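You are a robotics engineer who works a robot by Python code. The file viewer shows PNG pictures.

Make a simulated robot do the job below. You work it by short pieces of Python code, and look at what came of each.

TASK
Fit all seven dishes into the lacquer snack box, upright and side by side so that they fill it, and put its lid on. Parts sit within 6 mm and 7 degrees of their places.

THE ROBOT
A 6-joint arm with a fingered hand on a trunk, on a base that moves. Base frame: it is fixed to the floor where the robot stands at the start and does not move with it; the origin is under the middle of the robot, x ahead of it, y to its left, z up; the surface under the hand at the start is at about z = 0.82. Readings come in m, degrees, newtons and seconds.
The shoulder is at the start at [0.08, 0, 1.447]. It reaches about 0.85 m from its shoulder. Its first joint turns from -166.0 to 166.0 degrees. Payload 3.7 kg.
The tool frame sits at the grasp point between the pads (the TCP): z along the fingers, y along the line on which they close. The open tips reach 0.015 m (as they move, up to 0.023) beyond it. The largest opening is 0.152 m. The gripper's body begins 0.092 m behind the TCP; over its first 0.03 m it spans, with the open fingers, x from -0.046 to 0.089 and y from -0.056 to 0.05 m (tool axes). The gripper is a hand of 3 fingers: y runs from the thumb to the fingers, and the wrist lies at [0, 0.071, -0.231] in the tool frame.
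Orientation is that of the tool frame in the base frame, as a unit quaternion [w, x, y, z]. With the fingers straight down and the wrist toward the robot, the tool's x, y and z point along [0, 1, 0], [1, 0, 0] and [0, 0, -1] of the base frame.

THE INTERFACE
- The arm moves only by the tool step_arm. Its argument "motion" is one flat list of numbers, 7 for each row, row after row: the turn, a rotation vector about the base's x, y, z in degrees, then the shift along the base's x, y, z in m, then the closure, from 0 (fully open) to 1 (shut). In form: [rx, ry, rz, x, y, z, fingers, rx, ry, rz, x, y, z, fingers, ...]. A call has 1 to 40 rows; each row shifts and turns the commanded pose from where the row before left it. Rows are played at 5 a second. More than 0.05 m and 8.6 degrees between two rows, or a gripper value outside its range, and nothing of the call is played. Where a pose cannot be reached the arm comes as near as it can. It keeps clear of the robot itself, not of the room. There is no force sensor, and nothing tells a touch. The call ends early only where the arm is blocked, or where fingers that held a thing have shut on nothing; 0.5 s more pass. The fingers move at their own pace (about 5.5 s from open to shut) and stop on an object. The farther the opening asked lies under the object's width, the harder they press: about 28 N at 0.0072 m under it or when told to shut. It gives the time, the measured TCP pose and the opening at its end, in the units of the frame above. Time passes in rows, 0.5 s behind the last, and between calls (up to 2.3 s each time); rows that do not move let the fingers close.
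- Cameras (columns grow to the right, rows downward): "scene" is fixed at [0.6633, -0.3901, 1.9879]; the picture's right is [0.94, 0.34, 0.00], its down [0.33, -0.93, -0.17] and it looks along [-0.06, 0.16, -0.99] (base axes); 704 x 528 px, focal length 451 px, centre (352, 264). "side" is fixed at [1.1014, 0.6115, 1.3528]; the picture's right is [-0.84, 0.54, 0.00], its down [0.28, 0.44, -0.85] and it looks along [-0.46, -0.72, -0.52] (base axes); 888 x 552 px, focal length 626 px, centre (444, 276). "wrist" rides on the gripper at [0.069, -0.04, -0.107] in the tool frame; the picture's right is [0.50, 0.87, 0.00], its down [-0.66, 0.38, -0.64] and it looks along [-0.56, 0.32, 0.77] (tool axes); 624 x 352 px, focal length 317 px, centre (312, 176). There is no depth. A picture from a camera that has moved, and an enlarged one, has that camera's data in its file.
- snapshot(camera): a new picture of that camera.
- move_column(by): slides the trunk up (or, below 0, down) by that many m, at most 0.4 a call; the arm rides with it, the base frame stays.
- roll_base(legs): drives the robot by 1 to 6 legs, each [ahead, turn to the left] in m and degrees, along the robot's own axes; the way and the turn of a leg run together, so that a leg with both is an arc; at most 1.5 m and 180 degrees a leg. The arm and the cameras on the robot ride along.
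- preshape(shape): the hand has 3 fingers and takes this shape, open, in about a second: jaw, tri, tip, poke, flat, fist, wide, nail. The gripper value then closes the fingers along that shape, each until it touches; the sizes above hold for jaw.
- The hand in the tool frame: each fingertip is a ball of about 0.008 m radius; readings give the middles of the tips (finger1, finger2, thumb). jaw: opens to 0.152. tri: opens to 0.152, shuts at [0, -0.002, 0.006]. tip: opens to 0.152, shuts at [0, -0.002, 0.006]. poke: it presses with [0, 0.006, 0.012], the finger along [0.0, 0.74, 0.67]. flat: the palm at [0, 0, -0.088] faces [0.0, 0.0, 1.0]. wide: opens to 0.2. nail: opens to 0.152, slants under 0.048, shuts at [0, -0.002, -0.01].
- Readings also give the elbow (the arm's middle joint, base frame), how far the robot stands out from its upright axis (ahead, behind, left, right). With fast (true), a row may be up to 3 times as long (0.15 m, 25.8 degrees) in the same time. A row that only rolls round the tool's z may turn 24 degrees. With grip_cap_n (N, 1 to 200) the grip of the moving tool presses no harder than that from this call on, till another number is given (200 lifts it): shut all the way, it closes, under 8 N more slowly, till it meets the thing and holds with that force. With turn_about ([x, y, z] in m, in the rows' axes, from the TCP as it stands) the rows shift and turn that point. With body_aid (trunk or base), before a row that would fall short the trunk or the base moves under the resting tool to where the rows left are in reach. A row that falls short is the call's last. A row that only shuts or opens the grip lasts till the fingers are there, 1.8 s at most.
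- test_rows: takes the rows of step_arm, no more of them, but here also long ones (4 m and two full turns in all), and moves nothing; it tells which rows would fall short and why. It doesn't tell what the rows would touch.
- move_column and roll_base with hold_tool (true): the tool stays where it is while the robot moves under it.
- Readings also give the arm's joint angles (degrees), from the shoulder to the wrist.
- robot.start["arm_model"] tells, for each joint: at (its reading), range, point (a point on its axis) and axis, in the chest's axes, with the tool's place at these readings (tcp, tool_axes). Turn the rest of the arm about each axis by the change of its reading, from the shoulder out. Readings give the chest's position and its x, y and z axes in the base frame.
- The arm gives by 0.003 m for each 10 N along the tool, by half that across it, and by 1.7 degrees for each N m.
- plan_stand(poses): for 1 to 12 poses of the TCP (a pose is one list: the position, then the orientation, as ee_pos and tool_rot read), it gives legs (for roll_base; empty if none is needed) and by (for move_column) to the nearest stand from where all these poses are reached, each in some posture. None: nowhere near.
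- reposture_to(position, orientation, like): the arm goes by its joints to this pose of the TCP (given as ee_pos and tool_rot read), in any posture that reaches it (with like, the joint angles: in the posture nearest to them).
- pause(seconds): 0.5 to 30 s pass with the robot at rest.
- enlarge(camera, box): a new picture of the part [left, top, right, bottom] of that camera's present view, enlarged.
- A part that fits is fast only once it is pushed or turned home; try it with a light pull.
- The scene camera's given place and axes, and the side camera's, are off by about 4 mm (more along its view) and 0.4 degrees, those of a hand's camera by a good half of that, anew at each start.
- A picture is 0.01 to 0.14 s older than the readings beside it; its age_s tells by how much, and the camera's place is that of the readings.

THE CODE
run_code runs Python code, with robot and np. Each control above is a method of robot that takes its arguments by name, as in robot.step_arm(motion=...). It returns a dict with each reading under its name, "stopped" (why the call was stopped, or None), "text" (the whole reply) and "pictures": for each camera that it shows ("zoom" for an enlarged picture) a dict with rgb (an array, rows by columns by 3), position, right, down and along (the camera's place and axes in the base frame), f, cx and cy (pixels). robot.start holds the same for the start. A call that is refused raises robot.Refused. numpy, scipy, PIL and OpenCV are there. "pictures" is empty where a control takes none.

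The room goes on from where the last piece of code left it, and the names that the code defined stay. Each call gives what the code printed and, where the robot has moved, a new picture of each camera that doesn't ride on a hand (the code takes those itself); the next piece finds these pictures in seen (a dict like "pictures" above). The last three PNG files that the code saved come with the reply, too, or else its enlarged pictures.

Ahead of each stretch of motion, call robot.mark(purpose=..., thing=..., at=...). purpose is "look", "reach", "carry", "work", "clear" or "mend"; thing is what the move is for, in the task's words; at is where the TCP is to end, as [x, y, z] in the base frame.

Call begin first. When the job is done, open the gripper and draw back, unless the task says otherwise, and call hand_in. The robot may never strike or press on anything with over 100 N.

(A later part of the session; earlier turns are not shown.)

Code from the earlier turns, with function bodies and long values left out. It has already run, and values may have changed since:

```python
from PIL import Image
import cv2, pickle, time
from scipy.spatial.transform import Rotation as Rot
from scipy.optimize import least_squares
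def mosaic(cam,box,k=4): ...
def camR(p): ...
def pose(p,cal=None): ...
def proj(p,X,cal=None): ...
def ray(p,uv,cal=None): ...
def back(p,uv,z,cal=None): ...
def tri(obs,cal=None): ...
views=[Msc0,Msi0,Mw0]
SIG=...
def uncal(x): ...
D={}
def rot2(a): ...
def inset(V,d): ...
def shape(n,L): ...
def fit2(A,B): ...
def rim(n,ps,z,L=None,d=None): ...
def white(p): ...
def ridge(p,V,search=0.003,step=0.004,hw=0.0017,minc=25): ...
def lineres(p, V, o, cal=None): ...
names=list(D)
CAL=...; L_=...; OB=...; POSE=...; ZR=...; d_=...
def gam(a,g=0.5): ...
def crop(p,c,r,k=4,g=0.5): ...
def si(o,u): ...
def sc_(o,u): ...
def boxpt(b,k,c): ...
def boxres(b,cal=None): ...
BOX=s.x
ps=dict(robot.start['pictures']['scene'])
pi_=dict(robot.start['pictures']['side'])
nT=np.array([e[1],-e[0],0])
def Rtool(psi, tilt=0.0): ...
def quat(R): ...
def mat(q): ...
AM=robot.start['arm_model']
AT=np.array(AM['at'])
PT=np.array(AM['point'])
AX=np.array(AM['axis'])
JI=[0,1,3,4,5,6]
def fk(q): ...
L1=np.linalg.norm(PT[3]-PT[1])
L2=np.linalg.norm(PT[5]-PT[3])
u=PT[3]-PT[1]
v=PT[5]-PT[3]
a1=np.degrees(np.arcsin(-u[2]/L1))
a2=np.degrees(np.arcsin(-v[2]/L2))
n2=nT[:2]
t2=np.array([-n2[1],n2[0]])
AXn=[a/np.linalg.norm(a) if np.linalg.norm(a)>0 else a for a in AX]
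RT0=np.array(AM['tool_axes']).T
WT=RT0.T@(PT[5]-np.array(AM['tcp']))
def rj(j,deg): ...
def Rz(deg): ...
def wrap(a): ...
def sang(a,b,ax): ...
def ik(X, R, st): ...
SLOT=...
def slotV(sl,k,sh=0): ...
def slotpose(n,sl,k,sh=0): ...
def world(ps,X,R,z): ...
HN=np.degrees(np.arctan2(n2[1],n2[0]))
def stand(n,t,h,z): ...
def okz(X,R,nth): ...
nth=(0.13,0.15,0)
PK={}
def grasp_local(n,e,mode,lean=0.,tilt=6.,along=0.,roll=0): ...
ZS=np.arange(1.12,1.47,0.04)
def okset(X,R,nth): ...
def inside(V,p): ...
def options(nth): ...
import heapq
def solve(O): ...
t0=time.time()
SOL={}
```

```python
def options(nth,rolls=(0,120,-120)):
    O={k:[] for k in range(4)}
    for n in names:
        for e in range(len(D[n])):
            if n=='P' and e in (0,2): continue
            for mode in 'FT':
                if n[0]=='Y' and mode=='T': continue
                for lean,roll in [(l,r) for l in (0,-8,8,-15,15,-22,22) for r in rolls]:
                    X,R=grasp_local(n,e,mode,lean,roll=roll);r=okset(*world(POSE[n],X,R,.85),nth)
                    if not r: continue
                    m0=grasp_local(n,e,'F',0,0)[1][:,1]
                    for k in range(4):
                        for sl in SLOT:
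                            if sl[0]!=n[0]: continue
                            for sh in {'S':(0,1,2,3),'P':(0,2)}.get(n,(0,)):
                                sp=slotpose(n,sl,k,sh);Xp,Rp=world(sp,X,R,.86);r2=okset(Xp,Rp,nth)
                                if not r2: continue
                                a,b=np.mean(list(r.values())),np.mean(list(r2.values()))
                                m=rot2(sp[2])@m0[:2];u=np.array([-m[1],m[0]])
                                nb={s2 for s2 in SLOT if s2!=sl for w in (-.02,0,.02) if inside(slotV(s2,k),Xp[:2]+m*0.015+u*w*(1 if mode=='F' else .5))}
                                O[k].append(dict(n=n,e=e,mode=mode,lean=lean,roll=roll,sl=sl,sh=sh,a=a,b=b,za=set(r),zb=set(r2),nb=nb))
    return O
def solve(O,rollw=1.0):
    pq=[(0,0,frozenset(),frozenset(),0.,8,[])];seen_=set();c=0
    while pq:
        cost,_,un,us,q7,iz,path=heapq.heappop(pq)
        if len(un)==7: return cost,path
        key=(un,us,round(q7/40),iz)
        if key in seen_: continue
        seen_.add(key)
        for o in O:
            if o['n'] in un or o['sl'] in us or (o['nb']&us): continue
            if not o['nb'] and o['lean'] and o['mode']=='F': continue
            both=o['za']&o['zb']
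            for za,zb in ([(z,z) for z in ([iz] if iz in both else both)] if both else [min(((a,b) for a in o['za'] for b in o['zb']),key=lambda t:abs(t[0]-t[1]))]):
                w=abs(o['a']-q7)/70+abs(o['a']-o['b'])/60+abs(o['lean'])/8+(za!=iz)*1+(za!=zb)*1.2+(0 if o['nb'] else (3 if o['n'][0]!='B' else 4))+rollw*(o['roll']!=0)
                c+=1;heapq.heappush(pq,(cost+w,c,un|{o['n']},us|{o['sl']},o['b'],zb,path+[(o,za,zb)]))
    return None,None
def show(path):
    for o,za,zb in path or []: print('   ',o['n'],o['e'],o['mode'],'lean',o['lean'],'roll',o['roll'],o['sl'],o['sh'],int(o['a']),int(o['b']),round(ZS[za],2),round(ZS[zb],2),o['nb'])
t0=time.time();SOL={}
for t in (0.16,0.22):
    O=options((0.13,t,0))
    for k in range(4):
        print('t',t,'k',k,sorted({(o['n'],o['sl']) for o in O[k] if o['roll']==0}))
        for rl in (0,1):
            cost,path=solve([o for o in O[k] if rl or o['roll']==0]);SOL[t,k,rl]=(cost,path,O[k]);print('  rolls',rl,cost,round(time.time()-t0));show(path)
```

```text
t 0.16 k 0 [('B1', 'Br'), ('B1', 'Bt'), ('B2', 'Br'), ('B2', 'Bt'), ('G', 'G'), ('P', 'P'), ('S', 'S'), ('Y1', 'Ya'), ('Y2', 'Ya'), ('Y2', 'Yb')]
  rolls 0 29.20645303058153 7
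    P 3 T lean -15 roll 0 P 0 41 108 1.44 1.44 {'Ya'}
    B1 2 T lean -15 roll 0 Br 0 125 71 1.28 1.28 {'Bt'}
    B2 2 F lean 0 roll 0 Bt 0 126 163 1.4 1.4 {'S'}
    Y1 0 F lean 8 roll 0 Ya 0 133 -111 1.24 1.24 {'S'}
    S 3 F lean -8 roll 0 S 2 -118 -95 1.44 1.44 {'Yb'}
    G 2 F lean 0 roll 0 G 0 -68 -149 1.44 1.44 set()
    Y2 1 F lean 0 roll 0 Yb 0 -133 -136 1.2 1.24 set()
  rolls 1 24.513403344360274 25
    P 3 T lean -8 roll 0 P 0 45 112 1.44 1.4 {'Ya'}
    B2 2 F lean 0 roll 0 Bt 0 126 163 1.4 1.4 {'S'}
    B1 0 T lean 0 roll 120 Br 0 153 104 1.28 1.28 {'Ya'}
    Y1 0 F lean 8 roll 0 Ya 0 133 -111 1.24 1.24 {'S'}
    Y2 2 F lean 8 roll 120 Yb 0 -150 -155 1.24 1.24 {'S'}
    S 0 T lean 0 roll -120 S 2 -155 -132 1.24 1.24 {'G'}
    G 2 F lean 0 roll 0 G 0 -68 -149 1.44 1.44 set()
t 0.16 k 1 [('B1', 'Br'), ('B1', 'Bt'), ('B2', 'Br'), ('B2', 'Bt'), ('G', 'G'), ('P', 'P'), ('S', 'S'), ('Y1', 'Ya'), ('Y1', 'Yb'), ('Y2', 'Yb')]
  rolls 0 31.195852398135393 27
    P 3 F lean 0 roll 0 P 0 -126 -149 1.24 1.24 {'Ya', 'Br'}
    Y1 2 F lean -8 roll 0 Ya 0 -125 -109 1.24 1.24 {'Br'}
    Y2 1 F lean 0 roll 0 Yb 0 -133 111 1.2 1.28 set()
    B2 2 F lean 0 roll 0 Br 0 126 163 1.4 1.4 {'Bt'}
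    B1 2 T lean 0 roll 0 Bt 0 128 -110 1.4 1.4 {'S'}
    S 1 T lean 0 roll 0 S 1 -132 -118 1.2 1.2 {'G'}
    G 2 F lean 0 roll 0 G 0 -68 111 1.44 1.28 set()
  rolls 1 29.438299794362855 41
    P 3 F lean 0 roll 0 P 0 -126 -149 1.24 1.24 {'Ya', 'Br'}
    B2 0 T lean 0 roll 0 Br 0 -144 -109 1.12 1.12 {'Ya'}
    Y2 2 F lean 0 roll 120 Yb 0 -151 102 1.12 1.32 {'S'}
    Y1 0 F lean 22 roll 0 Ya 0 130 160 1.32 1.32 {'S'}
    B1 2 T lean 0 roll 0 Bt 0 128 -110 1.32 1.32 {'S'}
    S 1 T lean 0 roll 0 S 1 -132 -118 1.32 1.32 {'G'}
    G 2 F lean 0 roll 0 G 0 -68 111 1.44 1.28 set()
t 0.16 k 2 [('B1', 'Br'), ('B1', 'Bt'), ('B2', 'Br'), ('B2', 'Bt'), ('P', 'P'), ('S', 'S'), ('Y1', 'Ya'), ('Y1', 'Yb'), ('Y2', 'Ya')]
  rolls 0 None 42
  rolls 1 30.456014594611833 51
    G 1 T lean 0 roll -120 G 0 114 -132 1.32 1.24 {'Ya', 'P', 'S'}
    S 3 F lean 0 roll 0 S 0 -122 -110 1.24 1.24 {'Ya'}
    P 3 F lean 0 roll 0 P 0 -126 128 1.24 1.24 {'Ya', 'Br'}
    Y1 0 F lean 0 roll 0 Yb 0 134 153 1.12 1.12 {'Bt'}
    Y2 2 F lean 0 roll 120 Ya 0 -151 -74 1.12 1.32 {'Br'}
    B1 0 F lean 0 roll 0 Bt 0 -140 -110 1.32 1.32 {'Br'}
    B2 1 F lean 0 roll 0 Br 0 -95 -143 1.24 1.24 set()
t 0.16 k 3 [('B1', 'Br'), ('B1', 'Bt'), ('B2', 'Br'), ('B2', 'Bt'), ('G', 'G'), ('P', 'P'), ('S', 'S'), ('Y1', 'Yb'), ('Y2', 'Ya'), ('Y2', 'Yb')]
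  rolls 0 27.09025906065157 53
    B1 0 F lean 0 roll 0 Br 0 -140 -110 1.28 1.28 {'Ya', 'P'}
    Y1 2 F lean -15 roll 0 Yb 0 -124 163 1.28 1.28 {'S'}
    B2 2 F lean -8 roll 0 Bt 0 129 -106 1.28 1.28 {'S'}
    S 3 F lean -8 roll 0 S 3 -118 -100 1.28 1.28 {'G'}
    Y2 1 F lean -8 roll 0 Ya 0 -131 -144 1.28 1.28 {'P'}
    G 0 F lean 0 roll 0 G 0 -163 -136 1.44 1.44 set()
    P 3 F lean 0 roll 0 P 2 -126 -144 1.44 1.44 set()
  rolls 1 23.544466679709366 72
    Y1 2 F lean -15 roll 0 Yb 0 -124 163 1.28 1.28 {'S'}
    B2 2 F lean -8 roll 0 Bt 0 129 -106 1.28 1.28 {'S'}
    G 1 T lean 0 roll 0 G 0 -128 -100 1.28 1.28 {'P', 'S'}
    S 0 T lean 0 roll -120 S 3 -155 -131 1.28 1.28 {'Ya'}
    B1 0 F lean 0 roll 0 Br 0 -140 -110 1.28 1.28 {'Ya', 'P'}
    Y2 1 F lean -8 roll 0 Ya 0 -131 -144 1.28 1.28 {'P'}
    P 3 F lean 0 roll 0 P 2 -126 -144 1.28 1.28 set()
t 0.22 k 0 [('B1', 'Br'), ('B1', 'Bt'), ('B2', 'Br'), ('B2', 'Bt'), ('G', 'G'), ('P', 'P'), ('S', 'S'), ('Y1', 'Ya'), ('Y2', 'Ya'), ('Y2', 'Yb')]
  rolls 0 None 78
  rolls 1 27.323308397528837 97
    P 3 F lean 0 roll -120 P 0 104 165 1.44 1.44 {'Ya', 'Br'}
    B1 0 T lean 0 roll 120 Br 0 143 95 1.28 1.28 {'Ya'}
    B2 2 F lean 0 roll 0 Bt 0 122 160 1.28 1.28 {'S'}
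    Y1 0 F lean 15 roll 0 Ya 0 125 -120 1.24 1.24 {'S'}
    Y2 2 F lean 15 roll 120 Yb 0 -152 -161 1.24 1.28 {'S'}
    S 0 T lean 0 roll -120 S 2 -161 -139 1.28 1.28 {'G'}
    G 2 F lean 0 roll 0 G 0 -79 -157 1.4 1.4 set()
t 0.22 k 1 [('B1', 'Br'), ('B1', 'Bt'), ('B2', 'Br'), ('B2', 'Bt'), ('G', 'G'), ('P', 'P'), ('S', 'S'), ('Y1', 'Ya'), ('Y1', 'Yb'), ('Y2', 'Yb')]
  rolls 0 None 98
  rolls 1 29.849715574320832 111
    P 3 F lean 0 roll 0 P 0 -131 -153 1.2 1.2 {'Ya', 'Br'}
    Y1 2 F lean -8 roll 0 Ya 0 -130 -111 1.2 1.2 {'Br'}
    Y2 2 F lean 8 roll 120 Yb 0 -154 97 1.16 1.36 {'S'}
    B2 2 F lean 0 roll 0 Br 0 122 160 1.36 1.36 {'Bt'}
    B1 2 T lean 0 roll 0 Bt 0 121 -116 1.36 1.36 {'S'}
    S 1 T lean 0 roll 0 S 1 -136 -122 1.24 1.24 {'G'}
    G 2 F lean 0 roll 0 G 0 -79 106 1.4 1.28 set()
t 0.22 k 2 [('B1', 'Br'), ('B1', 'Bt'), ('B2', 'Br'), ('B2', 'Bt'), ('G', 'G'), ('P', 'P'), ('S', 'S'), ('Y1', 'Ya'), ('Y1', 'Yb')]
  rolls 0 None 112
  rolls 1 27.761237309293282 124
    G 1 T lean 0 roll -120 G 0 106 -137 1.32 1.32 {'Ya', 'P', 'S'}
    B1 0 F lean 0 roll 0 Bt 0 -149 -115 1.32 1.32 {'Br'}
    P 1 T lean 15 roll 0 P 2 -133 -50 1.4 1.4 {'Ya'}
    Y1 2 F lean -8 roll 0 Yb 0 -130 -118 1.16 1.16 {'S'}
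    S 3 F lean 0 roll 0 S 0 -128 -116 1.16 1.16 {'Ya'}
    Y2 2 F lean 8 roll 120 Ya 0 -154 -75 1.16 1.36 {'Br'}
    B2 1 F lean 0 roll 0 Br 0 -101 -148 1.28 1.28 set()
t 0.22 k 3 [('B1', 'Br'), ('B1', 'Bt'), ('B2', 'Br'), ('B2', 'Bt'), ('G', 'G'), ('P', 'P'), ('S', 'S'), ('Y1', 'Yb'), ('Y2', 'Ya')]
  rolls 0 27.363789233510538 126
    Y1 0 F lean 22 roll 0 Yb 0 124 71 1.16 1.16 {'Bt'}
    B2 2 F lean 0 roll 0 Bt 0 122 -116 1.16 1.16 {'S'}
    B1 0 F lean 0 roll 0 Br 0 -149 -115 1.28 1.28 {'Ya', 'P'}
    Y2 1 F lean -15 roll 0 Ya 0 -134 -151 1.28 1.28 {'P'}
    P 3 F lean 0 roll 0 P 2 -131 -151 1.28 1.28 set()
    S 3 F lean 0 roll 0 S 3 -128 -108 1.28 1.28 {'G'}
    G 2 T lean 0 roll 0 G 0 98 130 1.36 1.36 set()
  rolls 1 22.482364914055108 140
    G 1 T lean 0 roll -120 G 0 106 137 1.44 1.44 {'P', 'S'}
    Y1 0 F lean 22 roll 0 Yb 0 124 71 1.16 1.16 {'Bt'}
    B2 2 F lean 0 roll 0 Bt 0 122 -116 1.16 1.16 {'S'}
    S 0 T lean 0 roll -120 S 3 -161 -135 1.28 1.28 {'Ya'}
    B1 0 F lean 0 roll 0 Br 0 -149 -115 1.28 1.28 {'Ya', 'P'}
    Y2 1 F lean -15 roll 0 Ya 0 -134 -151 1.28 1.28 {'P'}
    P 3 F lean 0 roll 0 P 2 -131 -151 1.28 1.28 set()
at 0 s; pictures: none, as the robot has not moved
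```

```python
ST=set();t0=time.time()
for nn in (0.74,0.78,0.82):
    for tt in np.arange(-0.25,0.56,0.1):
        X=nn*n2+tt*t2
        r=robot.plan_stand(poses=[[*X,.86,*quat(Rtool(HN+150))]])
        if not r['legs']: continue
        pos=np.zeros(2);h=0
        for a,b in r['legs']:
            pos+=a*np.array([np.cos(np.radians(h+b/2)),np.sin(np.radians(h+b/2))]);h+=b
        ST.add((round(float(pos@n2),3),round(float(pos@t2),3),round(h),nn))
print(sorted(ST),time.time()-t0)
PLAN=[('Y1',0,'F','Yb',0,0),('B2',2,'F','Bt',0,.005),('S',3,'F','S',3,0),('G',1,'T','G',0,-.014),('B1',0,'F','Br',0,0),('Y2',1,'F','Ya',0,0),('P',3,'F','P',2,0)]
ZS=np.arange(1.10,1.47,0.02)
for t in (0.17,0.20,0.23):
    print('t',t)
    for n,e,mode,sl,sh,al in PLAN:
        o=[]
        for lean in ((12,16,20,24,28) if n=='Y1' else (-15,-8,0,8)):
            X,R=grasp_local(n,e,mode,lean,along=al)
            a=okset(*world(POSE[n],X,R,.85),(.13,t,0));b=okset(*world(slotpose(n,sl,3,sh),X,R,.86),(.13,t,0))
            f=lambda a:'%.2f-%.2f'%(ZS[min(a)],ZS[max(a)]) if a else '--'
            o.append('%d: %s/%s'%(lean,f(a),f(b)))
        print('  ',n,' | '.join(o))
```

```text
[(0.112, 0.125, -15, 0.82), (0.112, 0.125, 0, 0.74), (0.112, 0.125, 0, 0.78), (0.112, 0.125, 0, 0.82), (0.113, 0.529, 0, 0.74), (0.113, 0.529, 0, 0.78), (0.125, -0.112, -15, 0.82), (0.125, -0.112, 0, 0.74), (0.125, -0.112, 0, 0.78), (0.125, -0.112, 0, 0.82), (0.126, 0.292, 0, 0.74), (0.126, 0.292, 0, 0.78), (0.126, 0.292, 0, 0.82), (0.658, 0.987, 0, 0.82)] 6.83136773109436
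t 0.17
   Y1 12: 1.10-1.28/-- | 16: 1.10-1.30/-- | 20: 1.12-1.32/-- | 24: 1.14-1.34/1.10-1.12 | 28: 1.16-1.34/1.10-1.20
   B2 -15: 1.12-1.30/1.12-1.36 | -8: 1.12-1.36/1.10-1.32 | 0: 1.16-1.40/1.10-1.22 | 8: 1.20-1.44/--
   S -15: 1.22-1.46/1.14-1.38 | -8: 1.20-1.44/1.16-1.34 | 0: 1.16-1.42/1.16-1.26 | 8: 1.14-1.36/--
   G -15: 1.30-1.46/1.26-1.26 | -8: 1.30-1.46/1.28-1.34 | 0: 1.28-1.46/1.28-1.40 | 8: 1.26-1.46/1.28-1.44
   B1 -15: 1.28-1.46/1.22-1.46 | -8: 1.28-1.46/1.22-1.46 | 0: 1.28-1.46/1.24-1.42 | 8: 1.28-1.46/1.26-1.38
   Y2 -15: 1.10-1.32/1.24-1.46 | -8: 1.10-1.28/1.24-1.46 | 0: 1.10-1.20/1.22-1.46 | 8: --/1.20-1.46
   P -15: 1.26-1.46/1.28-1.46 | -8: 1.24-1.46/1.26-1.46 | 0: 1.22-1.46/1.26-1.46 | 8: 1.20-1.46/1.24-1.46
t 0.2
   Y1 12: 1.10-1.26/-- | 16: 1.10-1.28/-- | 20: 1.10-1.30/-- | 24: 1.12-1.32/1.10-1.18 | 28: 1.14-1.32/1.10-1.22
   B2 -15: 1.12-1.28/1.14-1.40 | -8: 1.12-1.34/1.10-1.36 | 0: 1.14-1.38/1.10-1.28 | 8: 1.18-1.42/1.10-1.16
   S -15: 1.22-1.46/1.16-1.42 | -8: 1.20-1.44/1.18-1.38 | 0: 1.16-1.40/1.20-1.32 | 8: 1.12-1.36/1.20-1.22
   G -15: 1.28-1.46/1.30-1.30 | -8: 1.28-1.46/1.30-1.36 | 0: 1.26-1.46/1.30-1.42 | 8: 1.26-1.46/1.28-1.46
   B1 -15: 1.28-1.46/1.24-1.46 | -8: 1.28-1.46/1.22-1.46 | 0: 1.28-1.46/1.24-1.46 | 8: 1.28-1.46/1.26-1.40
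   Y2 -15: 1.10-1.30/1.26-1.46 | -8: 1.10-1.24/1.24-1.46 | 0: 1.10-1.16/1.24-1.46 | 8: --/1.22-1.46
   P -15: 1.24-1.46/1.28-1.46 | -8: 1.24-1.46/1.26-1.46 | 0: 1.22-1.46/1.26-1.46 | 8: 1.20-1.44/1.26-1.46
t 0.23
   Y1 12: 1.10-1.22/-- | 16: 1.10-1.26/-- | 20: 1.10-1.28/1.16-1.16 | 24: 1.10-1.30/1.16-1.22 | 28: 1.12-1.32/1.16-1.24
   B2 -15: 1.10-1.24/1.16-1.42 | -8: 1.12-1.32/1.12-1.38 | 0: 1.14-1.38/1.12-1.32 | 8: 1.18-1.42/1.10-1.24
   S -15: 1.22-1.46/1.18-1.44 | -8: 1.18-1.44/1.20-1.40 | 0: 1.16-1.40/1.22-1.36 | 8: 1.12-1.36/1.22-1.28
   G -15: 1.26-1.44/1.32-1.34 | -8: 1.26-1.46/1.32-1.40 | 0: 1.24-1.46/1.30-1.44 | 8: 1.24-1.46/1.28-1.46
   B1 -15: 1.28-1.46/1.24-1.46 | -8: 1.28-1.46/1.22-1.46 | 0: 1.28-1.46/1.24-1.46 | 8: 1.28-1.46/1.26-1.42
   Y2 -15: 1.10-1.26/1.26-1.46 | -8: 1.10-1.20/1.24-1.46 | 0: --/1.24-1.46 | 8: --/1.24-1.46
   P -15: 1.24-1.46/1.28-1.46 | -8: 1.22-1.46/1.28-1.46 | 0: 1.20-1.46/1.26-1.46 | 8: 1.18-1.42/1.26-1.46
at 0 s; pictures: scene, side
```

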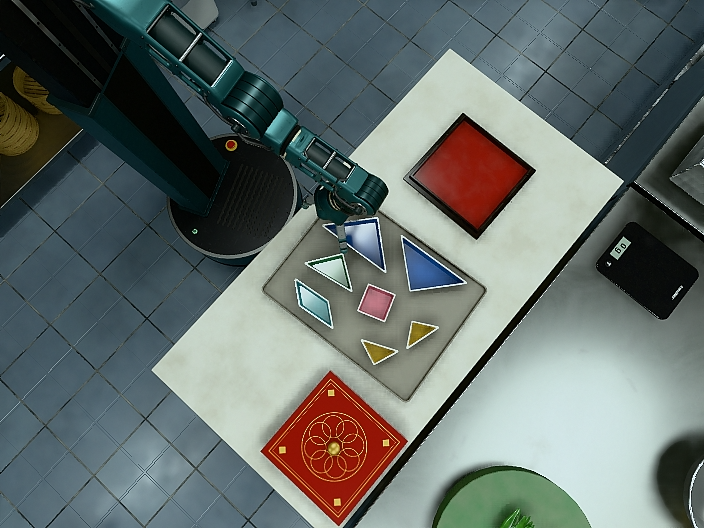

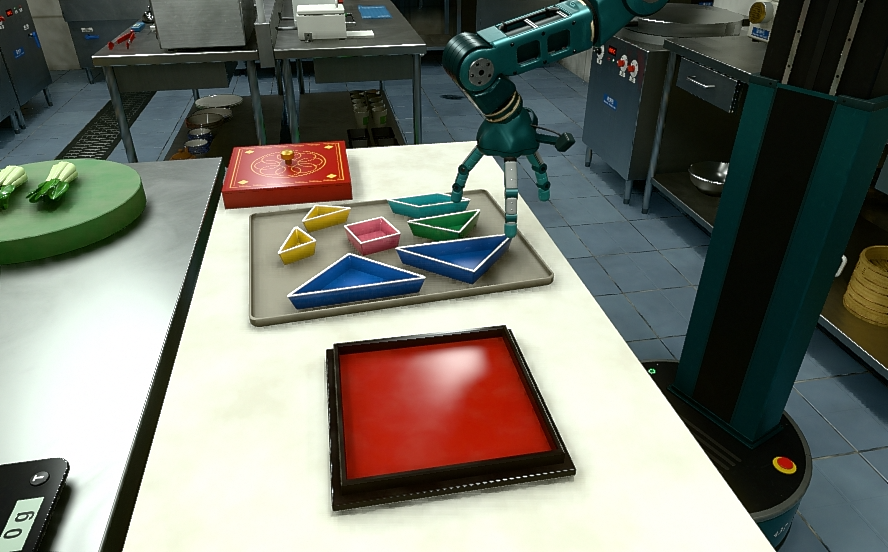

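```python
hd=-16.
tgt=0.13*n2+0.163*t2;print(tgt)
a_=np.degrees(np.arctan2(tgt[1],tgt[0]))
Xg,Rg=world(POSE['B1'],*grasp_local('B1',0,'F'),.848)
robot.mark(purpose='reach',thing='large blue triangular dish',at=[float(v) for v in Xg])
r=robot.roll_base(legs=[[0,float(a_)],[float(np.linalg.norm(tgt)),0],[0,float(hd-a_)]])
print(r['text']);last=r
c=np.array(r['chest position']);print('n,t',c[:2]@n2,c[:2]@t2)
Mw1=mosaic('wrist',[0,0,624,352],2);Image.fromarray(Mw1['rgb']).save('a.png');print(Mw1['position'])
```

```text
[0.1809 0.1037]
clock: 5.8
ee_pos: [0.6531, -0.1507, 0.9231]
tool_rot: [0.0, 0.801, 0.599, 0.0]
finger_gap: 0.152
shape: jaw
fingertips: [[0.0725, 0.0415, 0.0063], [-0.0726, 0.0423, 0.0056], [0.0, -0.0829, 0.0056]]
joint angles: [12.8, 49.0, 0.0, 27.4, -9.1, -115.5, -13.8]
elbow: [0.5084, -0.0511, 1.2494]
trunk travel left (down, up): [-0.807, 0.033]
robot x, y, heading: [0.1848, 0.1109, -16.5]
stands out: [0.65, 0.268, 0.304, 0.304]
chest position: [0.185, 0.108, 1.4471]
chest axes: [[0.9595, -0.2817, 0.0001], [0.2817, 0.9595, 0.0003], [-0.0001, -0.0003, 1.0]]
n,t 0.13221087464880726 0.16855054026788927
[ 0.6348 -0.0729  1.0289]
at 6 s; pictures: scene, side, a.png
```

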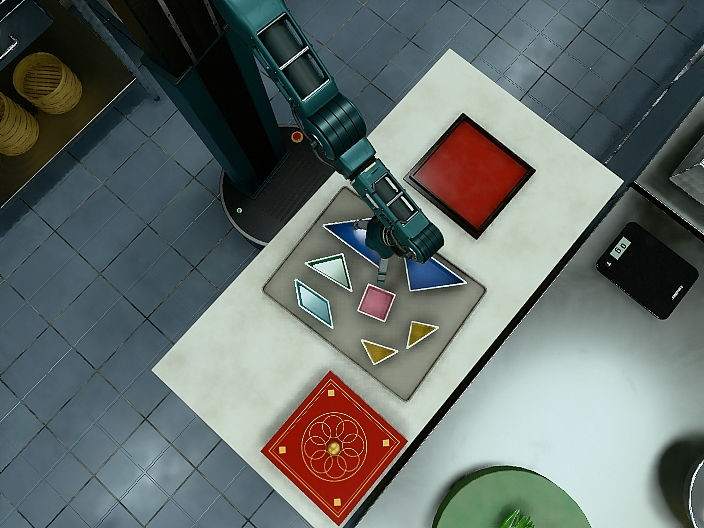

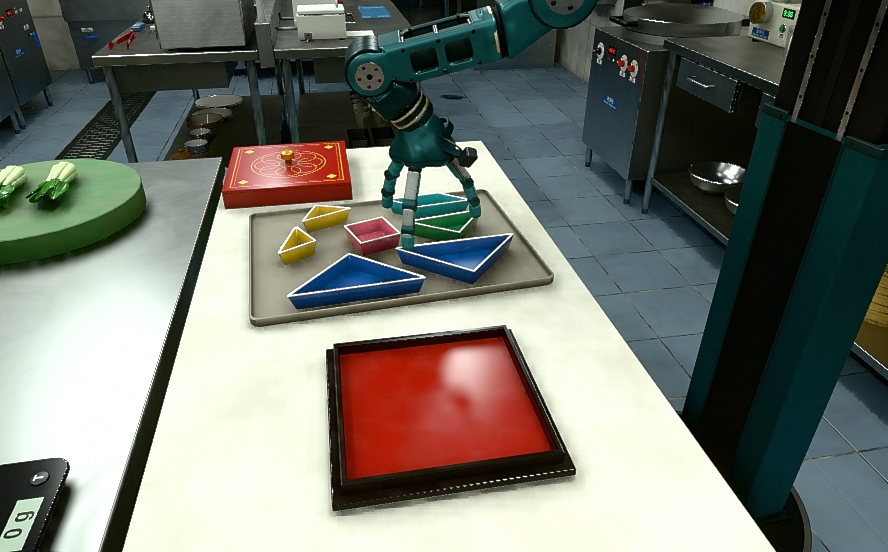

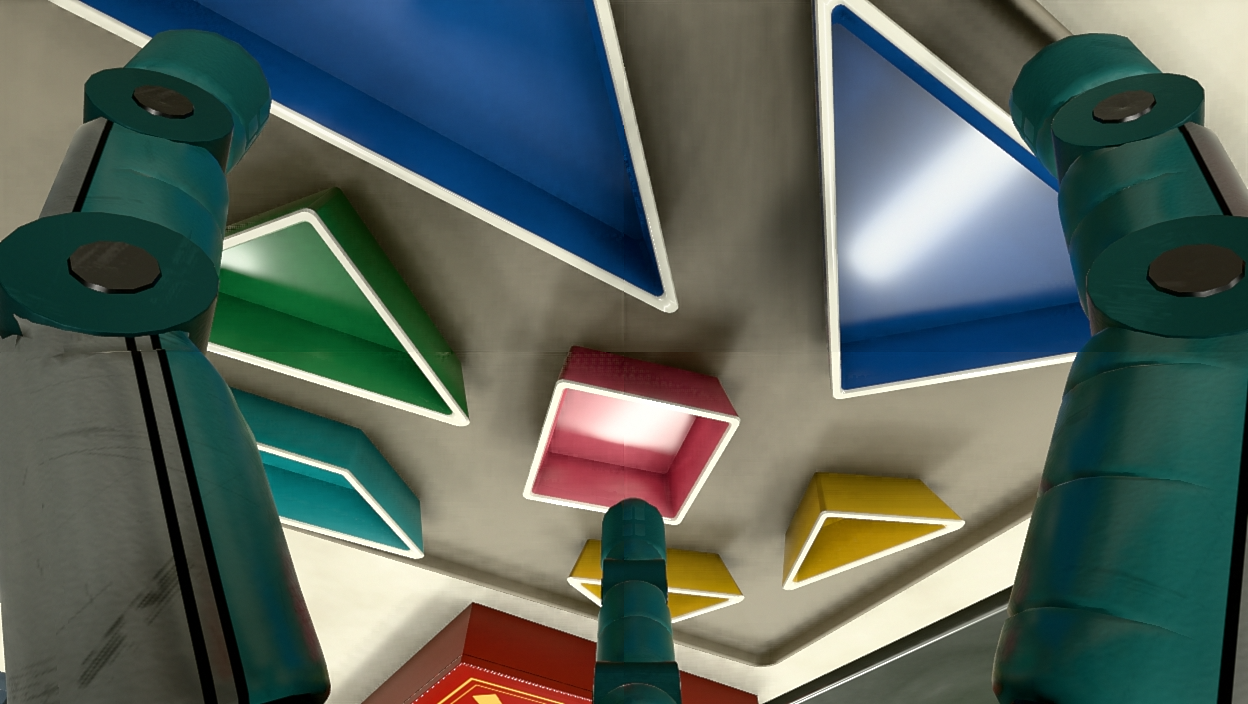

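```python
views.append(Mw1);VN={0:names,1:names,2:names,3:names}
def recal(its=2,search=0.0025):
    global CAL,L_,d_,ZR,POSE,OB,BOX
    for it in range(its):
        OB={(n,j):ridge(v,rim(n,POSE[n],ZR),search=search if it==0 else 0.0015) for j,v in enumerate(views) for n in VN[j]}
        W=[j for j,v in enumerate(views) if v['cam']=='wrist']
        def res(x):
            cal=uncal(x);L,d,z=x[18:21];ps=x[21:42].reshape(-1,3);dw=x[42:].reshape(-1,6);r=[cal[k]/SIG[k] for k in cal]
            r.append((dw/np.array([.0003]*3+[.0007]*3)).ravel())
            for (n,j),o in OB.items():
                if len(o):
                    c=cal if j not in W else {'wrist':cal['wrist']+dw[W.index(j)]}
                    e=lineres(views[j],rim(n,ps[names.index(n)],z,L,d),o,c)/0.0003
                    r.append(0.6*e/(1+e*e)**0.4)
            return np.concatenate(r)
        s=least_squares(res,np.r_[CAL['scene'],CAL['side'],CAL['wrist'],L_,d_,ZR,np.ravel([POSE[n] for n in names]),np.zeros(6*len(W))],x_scale=0.001,max_nfev=25)
        CAL=uncal(s.x);L_,d_,ZR=s.x[18:21];POSE=dict(zip(names,s.x[21:42].reshape(-1,3)))
    b=least_squares(boxres,BOX,x_scale=.001);BOX=b.x
    print(CAL,L_,d_,ZR);print(s.x[42:].reshape(-1,6)*1000);print('box',BOX,np.sqrt(np.mean(b.fun**2)));print({n:POSE[n] for n in ('B1','Y1')})
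recal()
R0=Rtool(0)
def split(R):
    z=R[:,2];ax=np.cross([0,0,-1.],z);s=np.linalg.norm(ax);sw=ax/s*np.arctan2(s,-z[2]) if s>1e-9 else np.zeros(3)
    Rv=Rot.from_rotvec(-sw).as_matrix()@R;return np.degrees(np.arctan2(Rv[1,1],Rv[0,1])),np.degrees(sw[:2])
def join(psi,sw): return Rot.from_rotvec(np.radians(np.r_[sw,0])).as_matrix()@Rtool(psi)
def getstand(r):
    c=r['chest position'];a=r['chest axes'][0];return (c[0],c[1],np.degrees(np.arctan2(a[1],a[0])),c[2])
STD=getstand(last)
def shoulder(st=None): st=st or STD;return np.array([st[0],st[1],st[3]])+Rz(st[2])@PT[1]
def azim(X): d=np.asarray(X)-shoulder();return np.degrees(np.arctan2(d[1],d[0]))
def vec(X,R):
    psi,sw=split(R);az=azim(X);return np.r_[X,az+wrap(psi-az),sw]
def sm(s,a=0.,b=1.): s=np.clip((s-a)/(b-a),0,1);return s*s*(3-2*s)
def sample(f,v=0.035,w=8.0,ramp=2.5,vend=None):
    # f: s in 0..1 -> 6-vector; rows with eased ends
    S=np.linspace(0,1,301);V=np.array([f(s) for s in S]);Rs=[join(x[3],x[4:]) for x in V]
    c=[np.hypot(np.linalg.norm(V[i+1,:3]-V[i,:3])/v*0.9,np.degrees(Rot.from_matrix(Rs[i+1]@Rs[i].T).magnitude())/w) for i in range(300)]
    C=np.r_[0,np.cumsum(c)];N=1
    while True:
        wt=np.array([min(1,(i+.7)/ramp,(N-i-.3)/ramp) for i in range(N)])
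        if wt.sum()>=C[-1]: break
        N+=1
    ss=np.interp(np.cumsum(wt)/wt.sum()*C[-1],C,S);ss[-1]=1
    return [(f(s)[:3],join(f(s)[3],f(s)[4:])) for s in ss]
def line(X0,Ra,X1,Rb,**k):
    a,b=vec(X0,Ra),vec(X1,Rb);b[3]=a[3]+wrap(b[3]-a[3]);return sample(lambda s:a+(b-a)*s,**k)
def arc(X0,Ra,X1,Rb,up0=0.,up1=0.,out=0.,r0=0.,r1=1.,**k):
    a,b=vec(X0,Ra),vec(X1,Rb);P0,P3=a[:3],b[:3];P1=P0+[0,0,up0];P2=P3+[0,0,up1]
    def f(s):
        x=a+(b-a)*sm(s,r0,r1);x[:3]=(1-s)**3*P0+3*s*(1-s)**2*P1+3*s*s*(1-s)*P2+s**3*P3
        az=np.radians(azim(x[:3]));x[4:]+=out*np.sin(np.pi*sm(s,r0,r1))*np.array([np.sin(az),-np.cos(az)]);return x
    return sample(f,**k)
def check(path,st=None,verbose=False):
    Q=[]
    for X,R in path:
        q,d,el=ik(X,R,st or STD)
        if q is None: print('UNREACH',X,d);continue
        Q.append(np.r_[q,d,el[2],X[2]])
    Q=np.array(Q)
    if verbose: print(np.round(Q,3))
    print(len(path),'rows; q5 %.0f..%.0f q6 %.0f..%.0f q7 %.0f..%.0f dmax %.3f elbow %.3f z %.3f..%.3f maxstep %.0f'%(Q[:,4].min(),Q[:,4].max(),Q[:,5].min(),Q[:,5].max(),Q[:,6].min(),Q[:,6].max(),Q[:,7].max(),Q[:,8].min(),Q[:,9].min(),Q[:,9].max(),np.abs(np.diff(Q[:,:7],axis=0)).max() if len(Q)>1 else 0))
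Xc=np.array(last['ee_pos']);Rc=mat(last['tool_rot']);Gc=0.
def rows(path,g):
    gs=np.broadcast_to(g,(len(path),));X,R=Xc,Rc;out=[]
    for (X1,R1),gg in zip(path,gs):
        out+=[*np.degrees(Rot.from_matrix(R1@R.T).as_rotvec()),*(X1-X),gg];X,R=X1,R1
    return [float(v) for v in out]
def play(path,g=None,**kw):
    global Xc,Rc,Gc,last,STD
    gs=np.broadcast_to(Gc if g is None else g,(len(path),))
    for i in range(0,len(path),40):
        r=robot.step_arm(motion=rows(path[i:i+40],gs[i:i+40]),**kw);last=r;STD=(*STD[:3],r['chest position'][2])
        Xc,Rc=path[i:i+40][-1];Gc=float(gs[i:i+40][-1])
        e=np.array(r['ee_pos'])-Xc;er=np.degrees(Rot.from_matrix(mat(r['tool_rot'])@Rc.T).as_rotvec())
        print('t',r['clock'],'stopped',r['stopped'],'pos',r['ee_pos'],'err mm',np.round(e*1000,1),'deg',np.round(er,2),'gap',r['finger_gap'],'\n tips',r['fingertips'],'q',r['joint angles'],'chest z',STD[3])
        if r['stopped']: print(r['text']);raise RuntimeError('stopped')
    return r
def mark(p,th,X): robot.mark(purpose=p,thing=th,at=[float(v) for v in X])
Xg,Rg=world(POSE['B1'],*grasp_local('B1',0,'F'),.848)
path=arc(Xc,Rc,Xg-Rg[:,2]*0.045,Rg,0,0.02,out=6)
check(path,verbose=True);print(robot.test_rows(motion=rows(path,0.8))['text'])
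```

```text
{'scene': array([-0.0015,  0.0003, -0.0038,  0.0013, -0.0033,  0.005 ]), 'side': array([-0.0013,  0.0011, -0.0009, -0.001 ,  0.0006, -0.0013]), 'wrist': array([-0.0022, -0.0001,  0.0006, -0.0013, -0.001 , -0.001 ])} 0.2201614597390698 0.002712640240522072 0.8510843084630605
[[ 0.0105  0.019   0.347   0.2882  0.2002  0.1133]
 [-0.0787 -0.0209 -0.3413 -0.3509 -0.2482 -0.1648]]
box [ 0.8082  0.1359 -0.3858  0.1102  0.1116  0.1156  0.1171  0.85    0.8476  0.834   0.8479  0.8337] 0.38363919125820356
{'B1': array([ 0.5922, -0.1328, -0.31  ]), 'Y1': array([ 0.8082, -0.3124,  0.9114])}
[[  12.476   46.473    0.      32.704  -10.505 -117.506  -16.049    0.599    1.238    0.923]
 [  11.667   42.573    0.      40.778  -13.981 -119.844  -21.47     0.59     1.22     0.922]
 [  10.461   38.026    0.      49.749  -18.976 -121.157  -29.372    0.578    1.2      0.922]
 [   9.24    34.109    0.      57.056  -23.692 -121.009  -37.072    0.565    1.184    0.921]
 [   8.018   30.538    0.      63.341  -28.003 -119.843  -44.452    0.552    1.171    0.92 ]
 [   6.809   27.199    0.      68.875  -31.829 -117.902  -51.452    0.539    1.16     0.919]
 [   5.63    24.031    0.      73.8    -35.136 -115.353  -58.067    0.527    1.15     0.918]
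 [   4.5     21.006    0.      78.207  -37.914 -112.324  -64.332    0.515    1.141    0.917]
 [   3.44    18.107    0.      82.161  -40.173 -108.921  -70.311    0.503    1.134    0.916]
 [   2.476   15.328    0.      85.716  -41.922 -105.227  -76.081    0.493    1.127    0.915]
 [   1.63    12.666    0.      88.916  -43.167 -101.312  -81.727    0.483    1.122    0.914]
 [   0.928   10.123    0.      91.803  -43.905  -97.235  -87.336    0.474    1.117    0.913]
 [   0.392    7.701    0.      94.412  -44.122  -93.045  -92.994    0.465    1.114    0.911]
 [   0.045    5.403    0.      96.769  -43.794  -88.788  -98.784    0.457    1.111    0.91 ]
 [  -0.094    3.234    0.      98.892  -42.89   -84.506 -104.787    0.449    1.108    0.908]
 [  -0.012    1.197    0.     100.783  -41.373  -80.24  -111.08     0.443    1.107    0.906]
 [   0.303   -0.702    0.     102.423  -39.206  -76.025 -117.729    0.437    1.105    0.903]
 [   0.854   -2.462    0.     103.728  -36.37   -71.861 -124.764    0.432    1.105    0.9  ]
 [   1.359   -3.577    0.     104.222  -34.102  -68.94  -129.667    0.43     1.104    0.896]
 [   1.572   -3.988    0.     103.822  -33.313  -67.413 -131.205    0.432    1.104    0.892]]
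20 rows; q5 -44..-11 q6 -121..-67 q7 -131..-16 dmax 0.599 elbow 1.104 z 0.892..0.923 maxstep 9
would fall short: row 2, 3, 4, 5, 6, 7, 8, 9 (row 2: joint 5 at its end (1 is at the shoulder); short by 0.006 m and 5.0 degrees; another posture of the arm reaches the last pose; with body_aid the robot looks for a place from which the rows are in reach)
fingertips at the last pose, as now bent (base frame): [[0.484, -0.079, 0.882], [0.614, -0.012, 0.882], [0.606, -0.157, 0.896]]
at 6 s; pictures: scene, side
```

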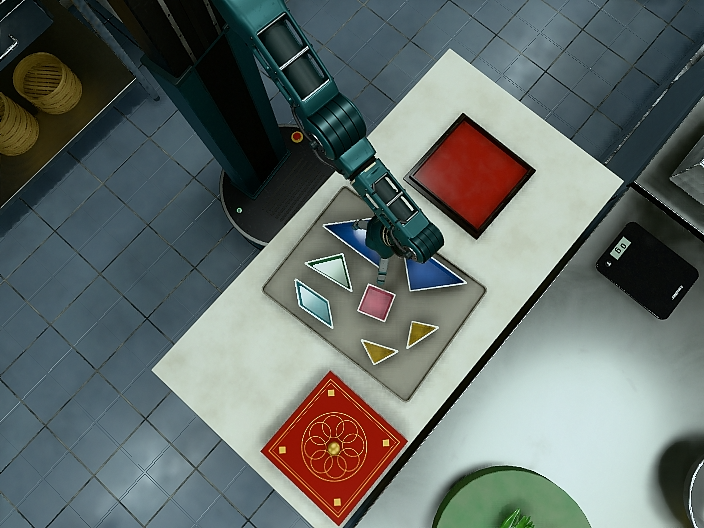

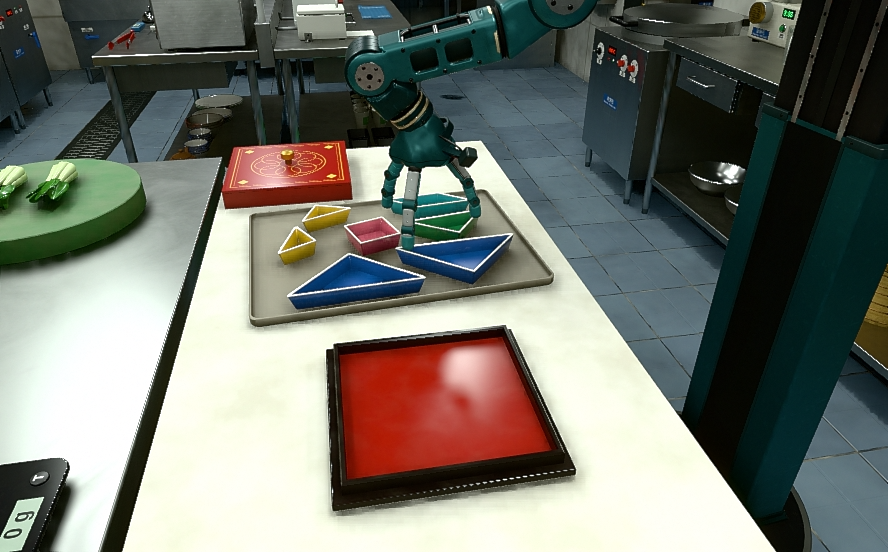

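```python
def fkw(q,st=None):
    st=st or STD;X,R=fk(q);Rb=Rz(st[2]);u,_,vt=np.linalg.svd(Rb@R);return np.array([st[0],st[1],st[3]])+Rb@X,u@vt
def jarc(X0,Ra,X1,Rb,dq=np.zeros(7),dz=0.,**k):
    qa,qb=ik(X0,Ra,STD)[0],ik(X1,Rb,STD)[0];ea=X0-fkw(qa)[0];eb=X1-fkw(qb)[0]
    def f(s):
        X,R=fkw(qa+(qb-qa)*s+np.asarray(dq)*np.sin(np.pi*s));return vec(X+ea*(1-s)+eb*s+[0,0,dz*np.sin(np.pi*s)],R)
    p=sample(f,**k);p[-1]=(X1,Rb);return p
def tested(path,g=None):
    ok=True
    global Xc,Rc
    t=robot.test_rows(motion=rows(path if len(path)<=40 else path[1::2],Gc if g is None else g))['text'];print(t.split('\n')[0]);return 'row' not in t.split('\n')[0].split(':',1)[1][:6]
path=jarc(Xc,Rc,Xg-Rg[:,2]*0.045,Rg,dq=[0,0,0,0,-14,0,0])
check(path);print(np.array([vec(*p) for p in path]))
if tested(path,.8) and min(p[0][2] for p in path)>0.888:
    r=play(path,0.8)
    Mw2=mosaic('wrist',[0,0,624,352],2);Image.fromarray(Mw2['rgb']).save('a.png');print(Mw2['position'])
    u=proj(pi_,Xc);Image.fromarray(robot.enlarge(camera='side',box=[int(u[0]-90),int(u[1]-70),int(u[0]+90),int(u[1]+50)])['pictures']['zoom']['rgb']).save('b.png')
```

```text
20 rows; q5 -37..-10 q6 -115..-67 q7 -131..-16 dmax 0.601 elbow 1.104 z 0.866..0.920 maxstep 7
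[[  0.6544  -0.1516   0.9198 -14.524   -0.2742  -0.7728]
 [  0.657   -0.1535   0.9122  -9.8075  -0.8485  -2.5156]
 [  0.6598  -0.1557   0.9024  -2.6166  -1.4648  -4.7437]
 [  0.6611  -0.1568   0.894    4.8174  -1.8134  -6.5507]
 [  0.6609  -0.1569   0.887   12.4247  -1.9161  -7.9231]
 [  0.6594  -0.1557   0.8812  20.1378  -1.8099  -8.8622]
 [  0.6566  -0.1534   0.8764  27.8969  -1.5425  -9.3861]
 [  0.6526  -0.1499   0.8726  35.6536  -1.1677  -9.528 ]
 [  0.6474  -0.1454   0.8698  43.3735  -0.7412  -9.3348]
 [  0.6412  -0.1401   0.8677  51.0364  -0.3184  -8.8626]
 [  0.6343  -0.134    0.8665  58.6349   0.0461  -8.1737]
 [  0.6266  -0.1273   0.8661  66.1713   0.2989  -7.3337]
 [  0.6185  -0.1203   0.8665  73.6541   0.3871  -6.409 ]
 [  0.6099  -0.1132   0.8679  81.0934   0.2574  -5.466 ]
 [  0.6011  -0.1061   0.8703  88.4961  -0.1431  -4.5709]
 [  0.5923  -0.0993   0.8738  95.8615  -0.8662  -3.7896]
 [  0.5834  -0.093    0.8786 103.1767  -1.9608  -3.1867]
 [  0.5747  -0.0875   0.8849 110.4131  -3.4694  -2.8234]
 [  0.569   -0.0842   0.8901 115.2656  -4.7482  -2.7412]
 [  0.5666  -0.0831   0.8924 117.2399  -5.3346  -2.7463]]
every row is in reach
Traceback (most recent call last):
  File "code17", line 15, in <module>
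    if tested(path,.8) and min(p[0][2] for p in path)>0.888:
       ~~~~~~^^^^^^^^^
  File "code17", line 12, in tested
    t=robot.test_rows(motion=rows(path if len(path)<=40 else path[1::2],Gc if g is None else g))['text'];print(t.split('\n')[0]);return 'row' not in t.split('\n')[0].split(':',1)[1][:6]
                                                                                                                                                     ~~~~~~~~~~~~~~~~~~~~~~~~~~~~~^^^
IndexError: list index out of range
at 6 s; pictures: scene, side
```

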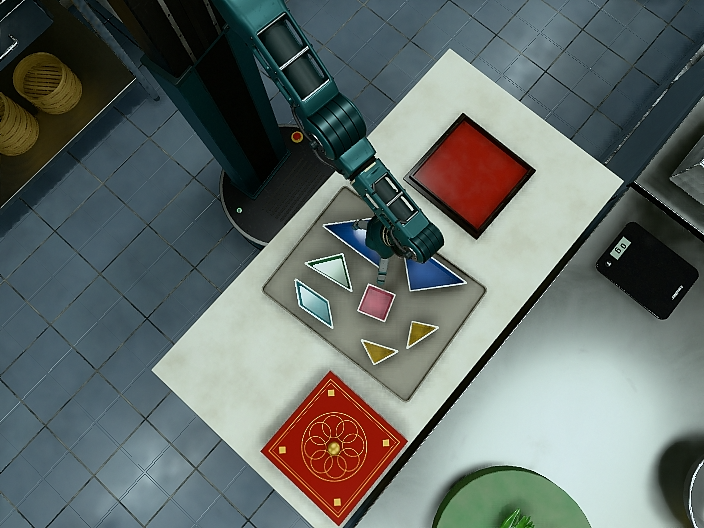

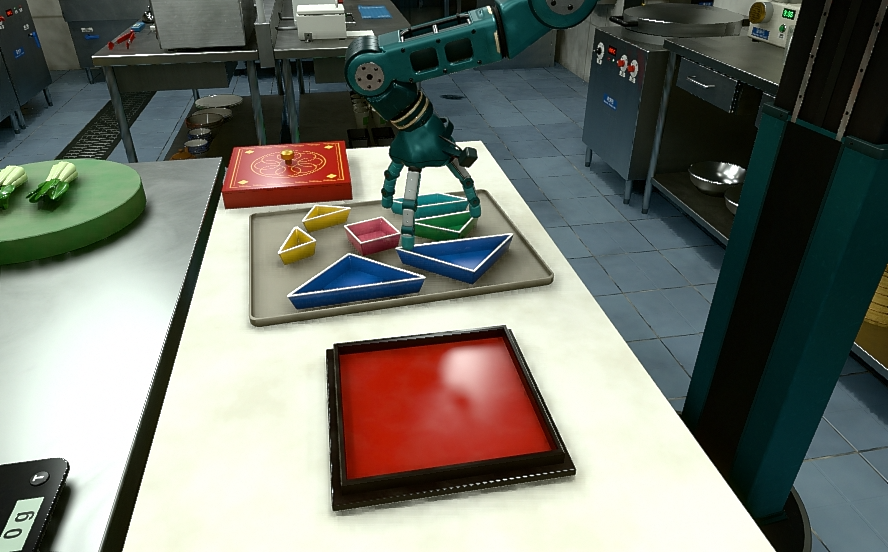

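```python
def tested(path,g=None):
    t=robot.test_rows(motion=rows(path if len(path)<=40 else path[1::2],Gc if g is None else g))['text'];print(t.split('\n')[0]);return t.startswith('every row is in reach')
def oarc(X0,Ra,X1,Rb,up0=0.,up1=0.,r0=0.,r1=1.,out=0.,st=None,elmin=0.93,**k):
    st=st or STD
    a,b=vec(X0,Ra),vec(X1,Rb);P0,P3=a[:3],b[:3];P1=P0+[0,0,up0];P2=P3+[0,0,up1]
    ends=[ik(X0,Ra,st),ik(X1,Rb,st)];dm=max(0.600,ends[0][1],ends[1][1]);q6m=min([-111]+[e[0][5] for e in ends if e[0] is not None])
    def f(s,c):
        w=sm(s,r0,r1);x=a+(b-a)*w;x[:3]=(1-s)**3*P0+3*s*(1-s)**2*P1+3*s*s*(1-s)*P2+s**3*P3
        e=np.sin(np.pi*w*np.arange(1,4))@c.reshape(3,3);az=np.radians(azim(x[:3]))
        x[4:]+=e[0]*10*np.array([np.sin(az),-np.cos(az)]);x[:2]+=e[1]*0.03*np.array([np.cos(az),np.sin(az)]);x[2]+=e[2]*0.03
        return x,e
    S=np.linspace(0,1,31)[1:-1]
    def res(c):
        r=[(c.reshape(3,3)*np.array([[1],[3],[6]])).ravel()*0.3]
        for s in S:
            x,e=f(s,c);q,d,el=ik(x[:3],join(x[3],x[4:]),st)
            r.append([max(0,d-dm)*1000,0 if q is None else max(0,q6m-q[5]),0 if q is None else max(0,elmin-el[2])*300,min(0,e[2])*10])
        return np.concatenate(r)
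    c=np.zeros(9);c[0]=out/10
    if np.abs(res(c)).max()>1e-9: c=least_squares(res,c,max_nfev=40).x
    return sample(lambda s:f(s,c)[0],**k)
path=oarc(Xc,Rc,Xg-Rg[:,2]*0.045,Rg,0,0.02)
check(path);print(np.array([vec(*p) for p in path])[::3])
def sidezoom(X,w=90,fn='b.png',cam='side'):
    u=proj(pi_ if cam=='side' else ps,X);p=robot.enlarge(camera=cam,box=[int(u[0]-w),int(u[1]-w*.62),int(u[0]+w),int(u[1]+w*.62)])['pictures']['zoom'];p=dict(p);p['cam']=cam
    if fn: Image.fromarray(p['rgb']).save(fn)
    return p
if tested(path,.8) and min(p[0][2] for p in path)>0.888:
    r=play(path,0.8)
    Mw2=mosaic('wrist',[0,0,624,352],2);Image.fromarray(Mw2['rgb']).save('a.png');print(Mw2['position'])
    sidezoom(Xc)
```

```text
20 rows; q5 -43..-10 q6 -116..-67 q7 -131..-16 dmax 0.602 elbow 1.104 z 0.892..0.923 maxstep 8
[[  0.6527  -0.1502   0.9229 -14.3048   0.072    0.2159]
 [  0.648   -0.1449   0.921    5.9677   0.5773   2.0043]
 [  0.6376  -0.136    0.9183  28.6264   0.3242   2.6751]
 [  0.6221  -0.1239   0.9152  51.095   -0.746    1.9651]
 [  0.6044  -0.1106   0.9113  73.4223  -2.1626   0.6394]
 [  0.5857  -0.0969   0.9059  95.6687  -3.7162  -0.958 ]
 [  0.5683  -0.0843   0.8964 115.4088  -5.1955  -2.5895]]
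every row is in reach
t 10.2 stopped None pos [0.5666, -0.0823, 0.8923] err mm [-0.   0.8 -0.1] deg [-0.14  0.01  0.1 ] gap 0.0305 
 tips [[0.0194, 0.0122, 0.006], [-0.02, 0.012, 0.0061], [-0.0002, -0.0246, 0.0068]] q [1.5, -4.0, 0.0, 103.9, -33.4, -67.4, -131.2] chest z 1.4471
[ 0.5172 -0.1396  1.0024]
at 10 s; pictures: scene, side, a.png, b.png
```

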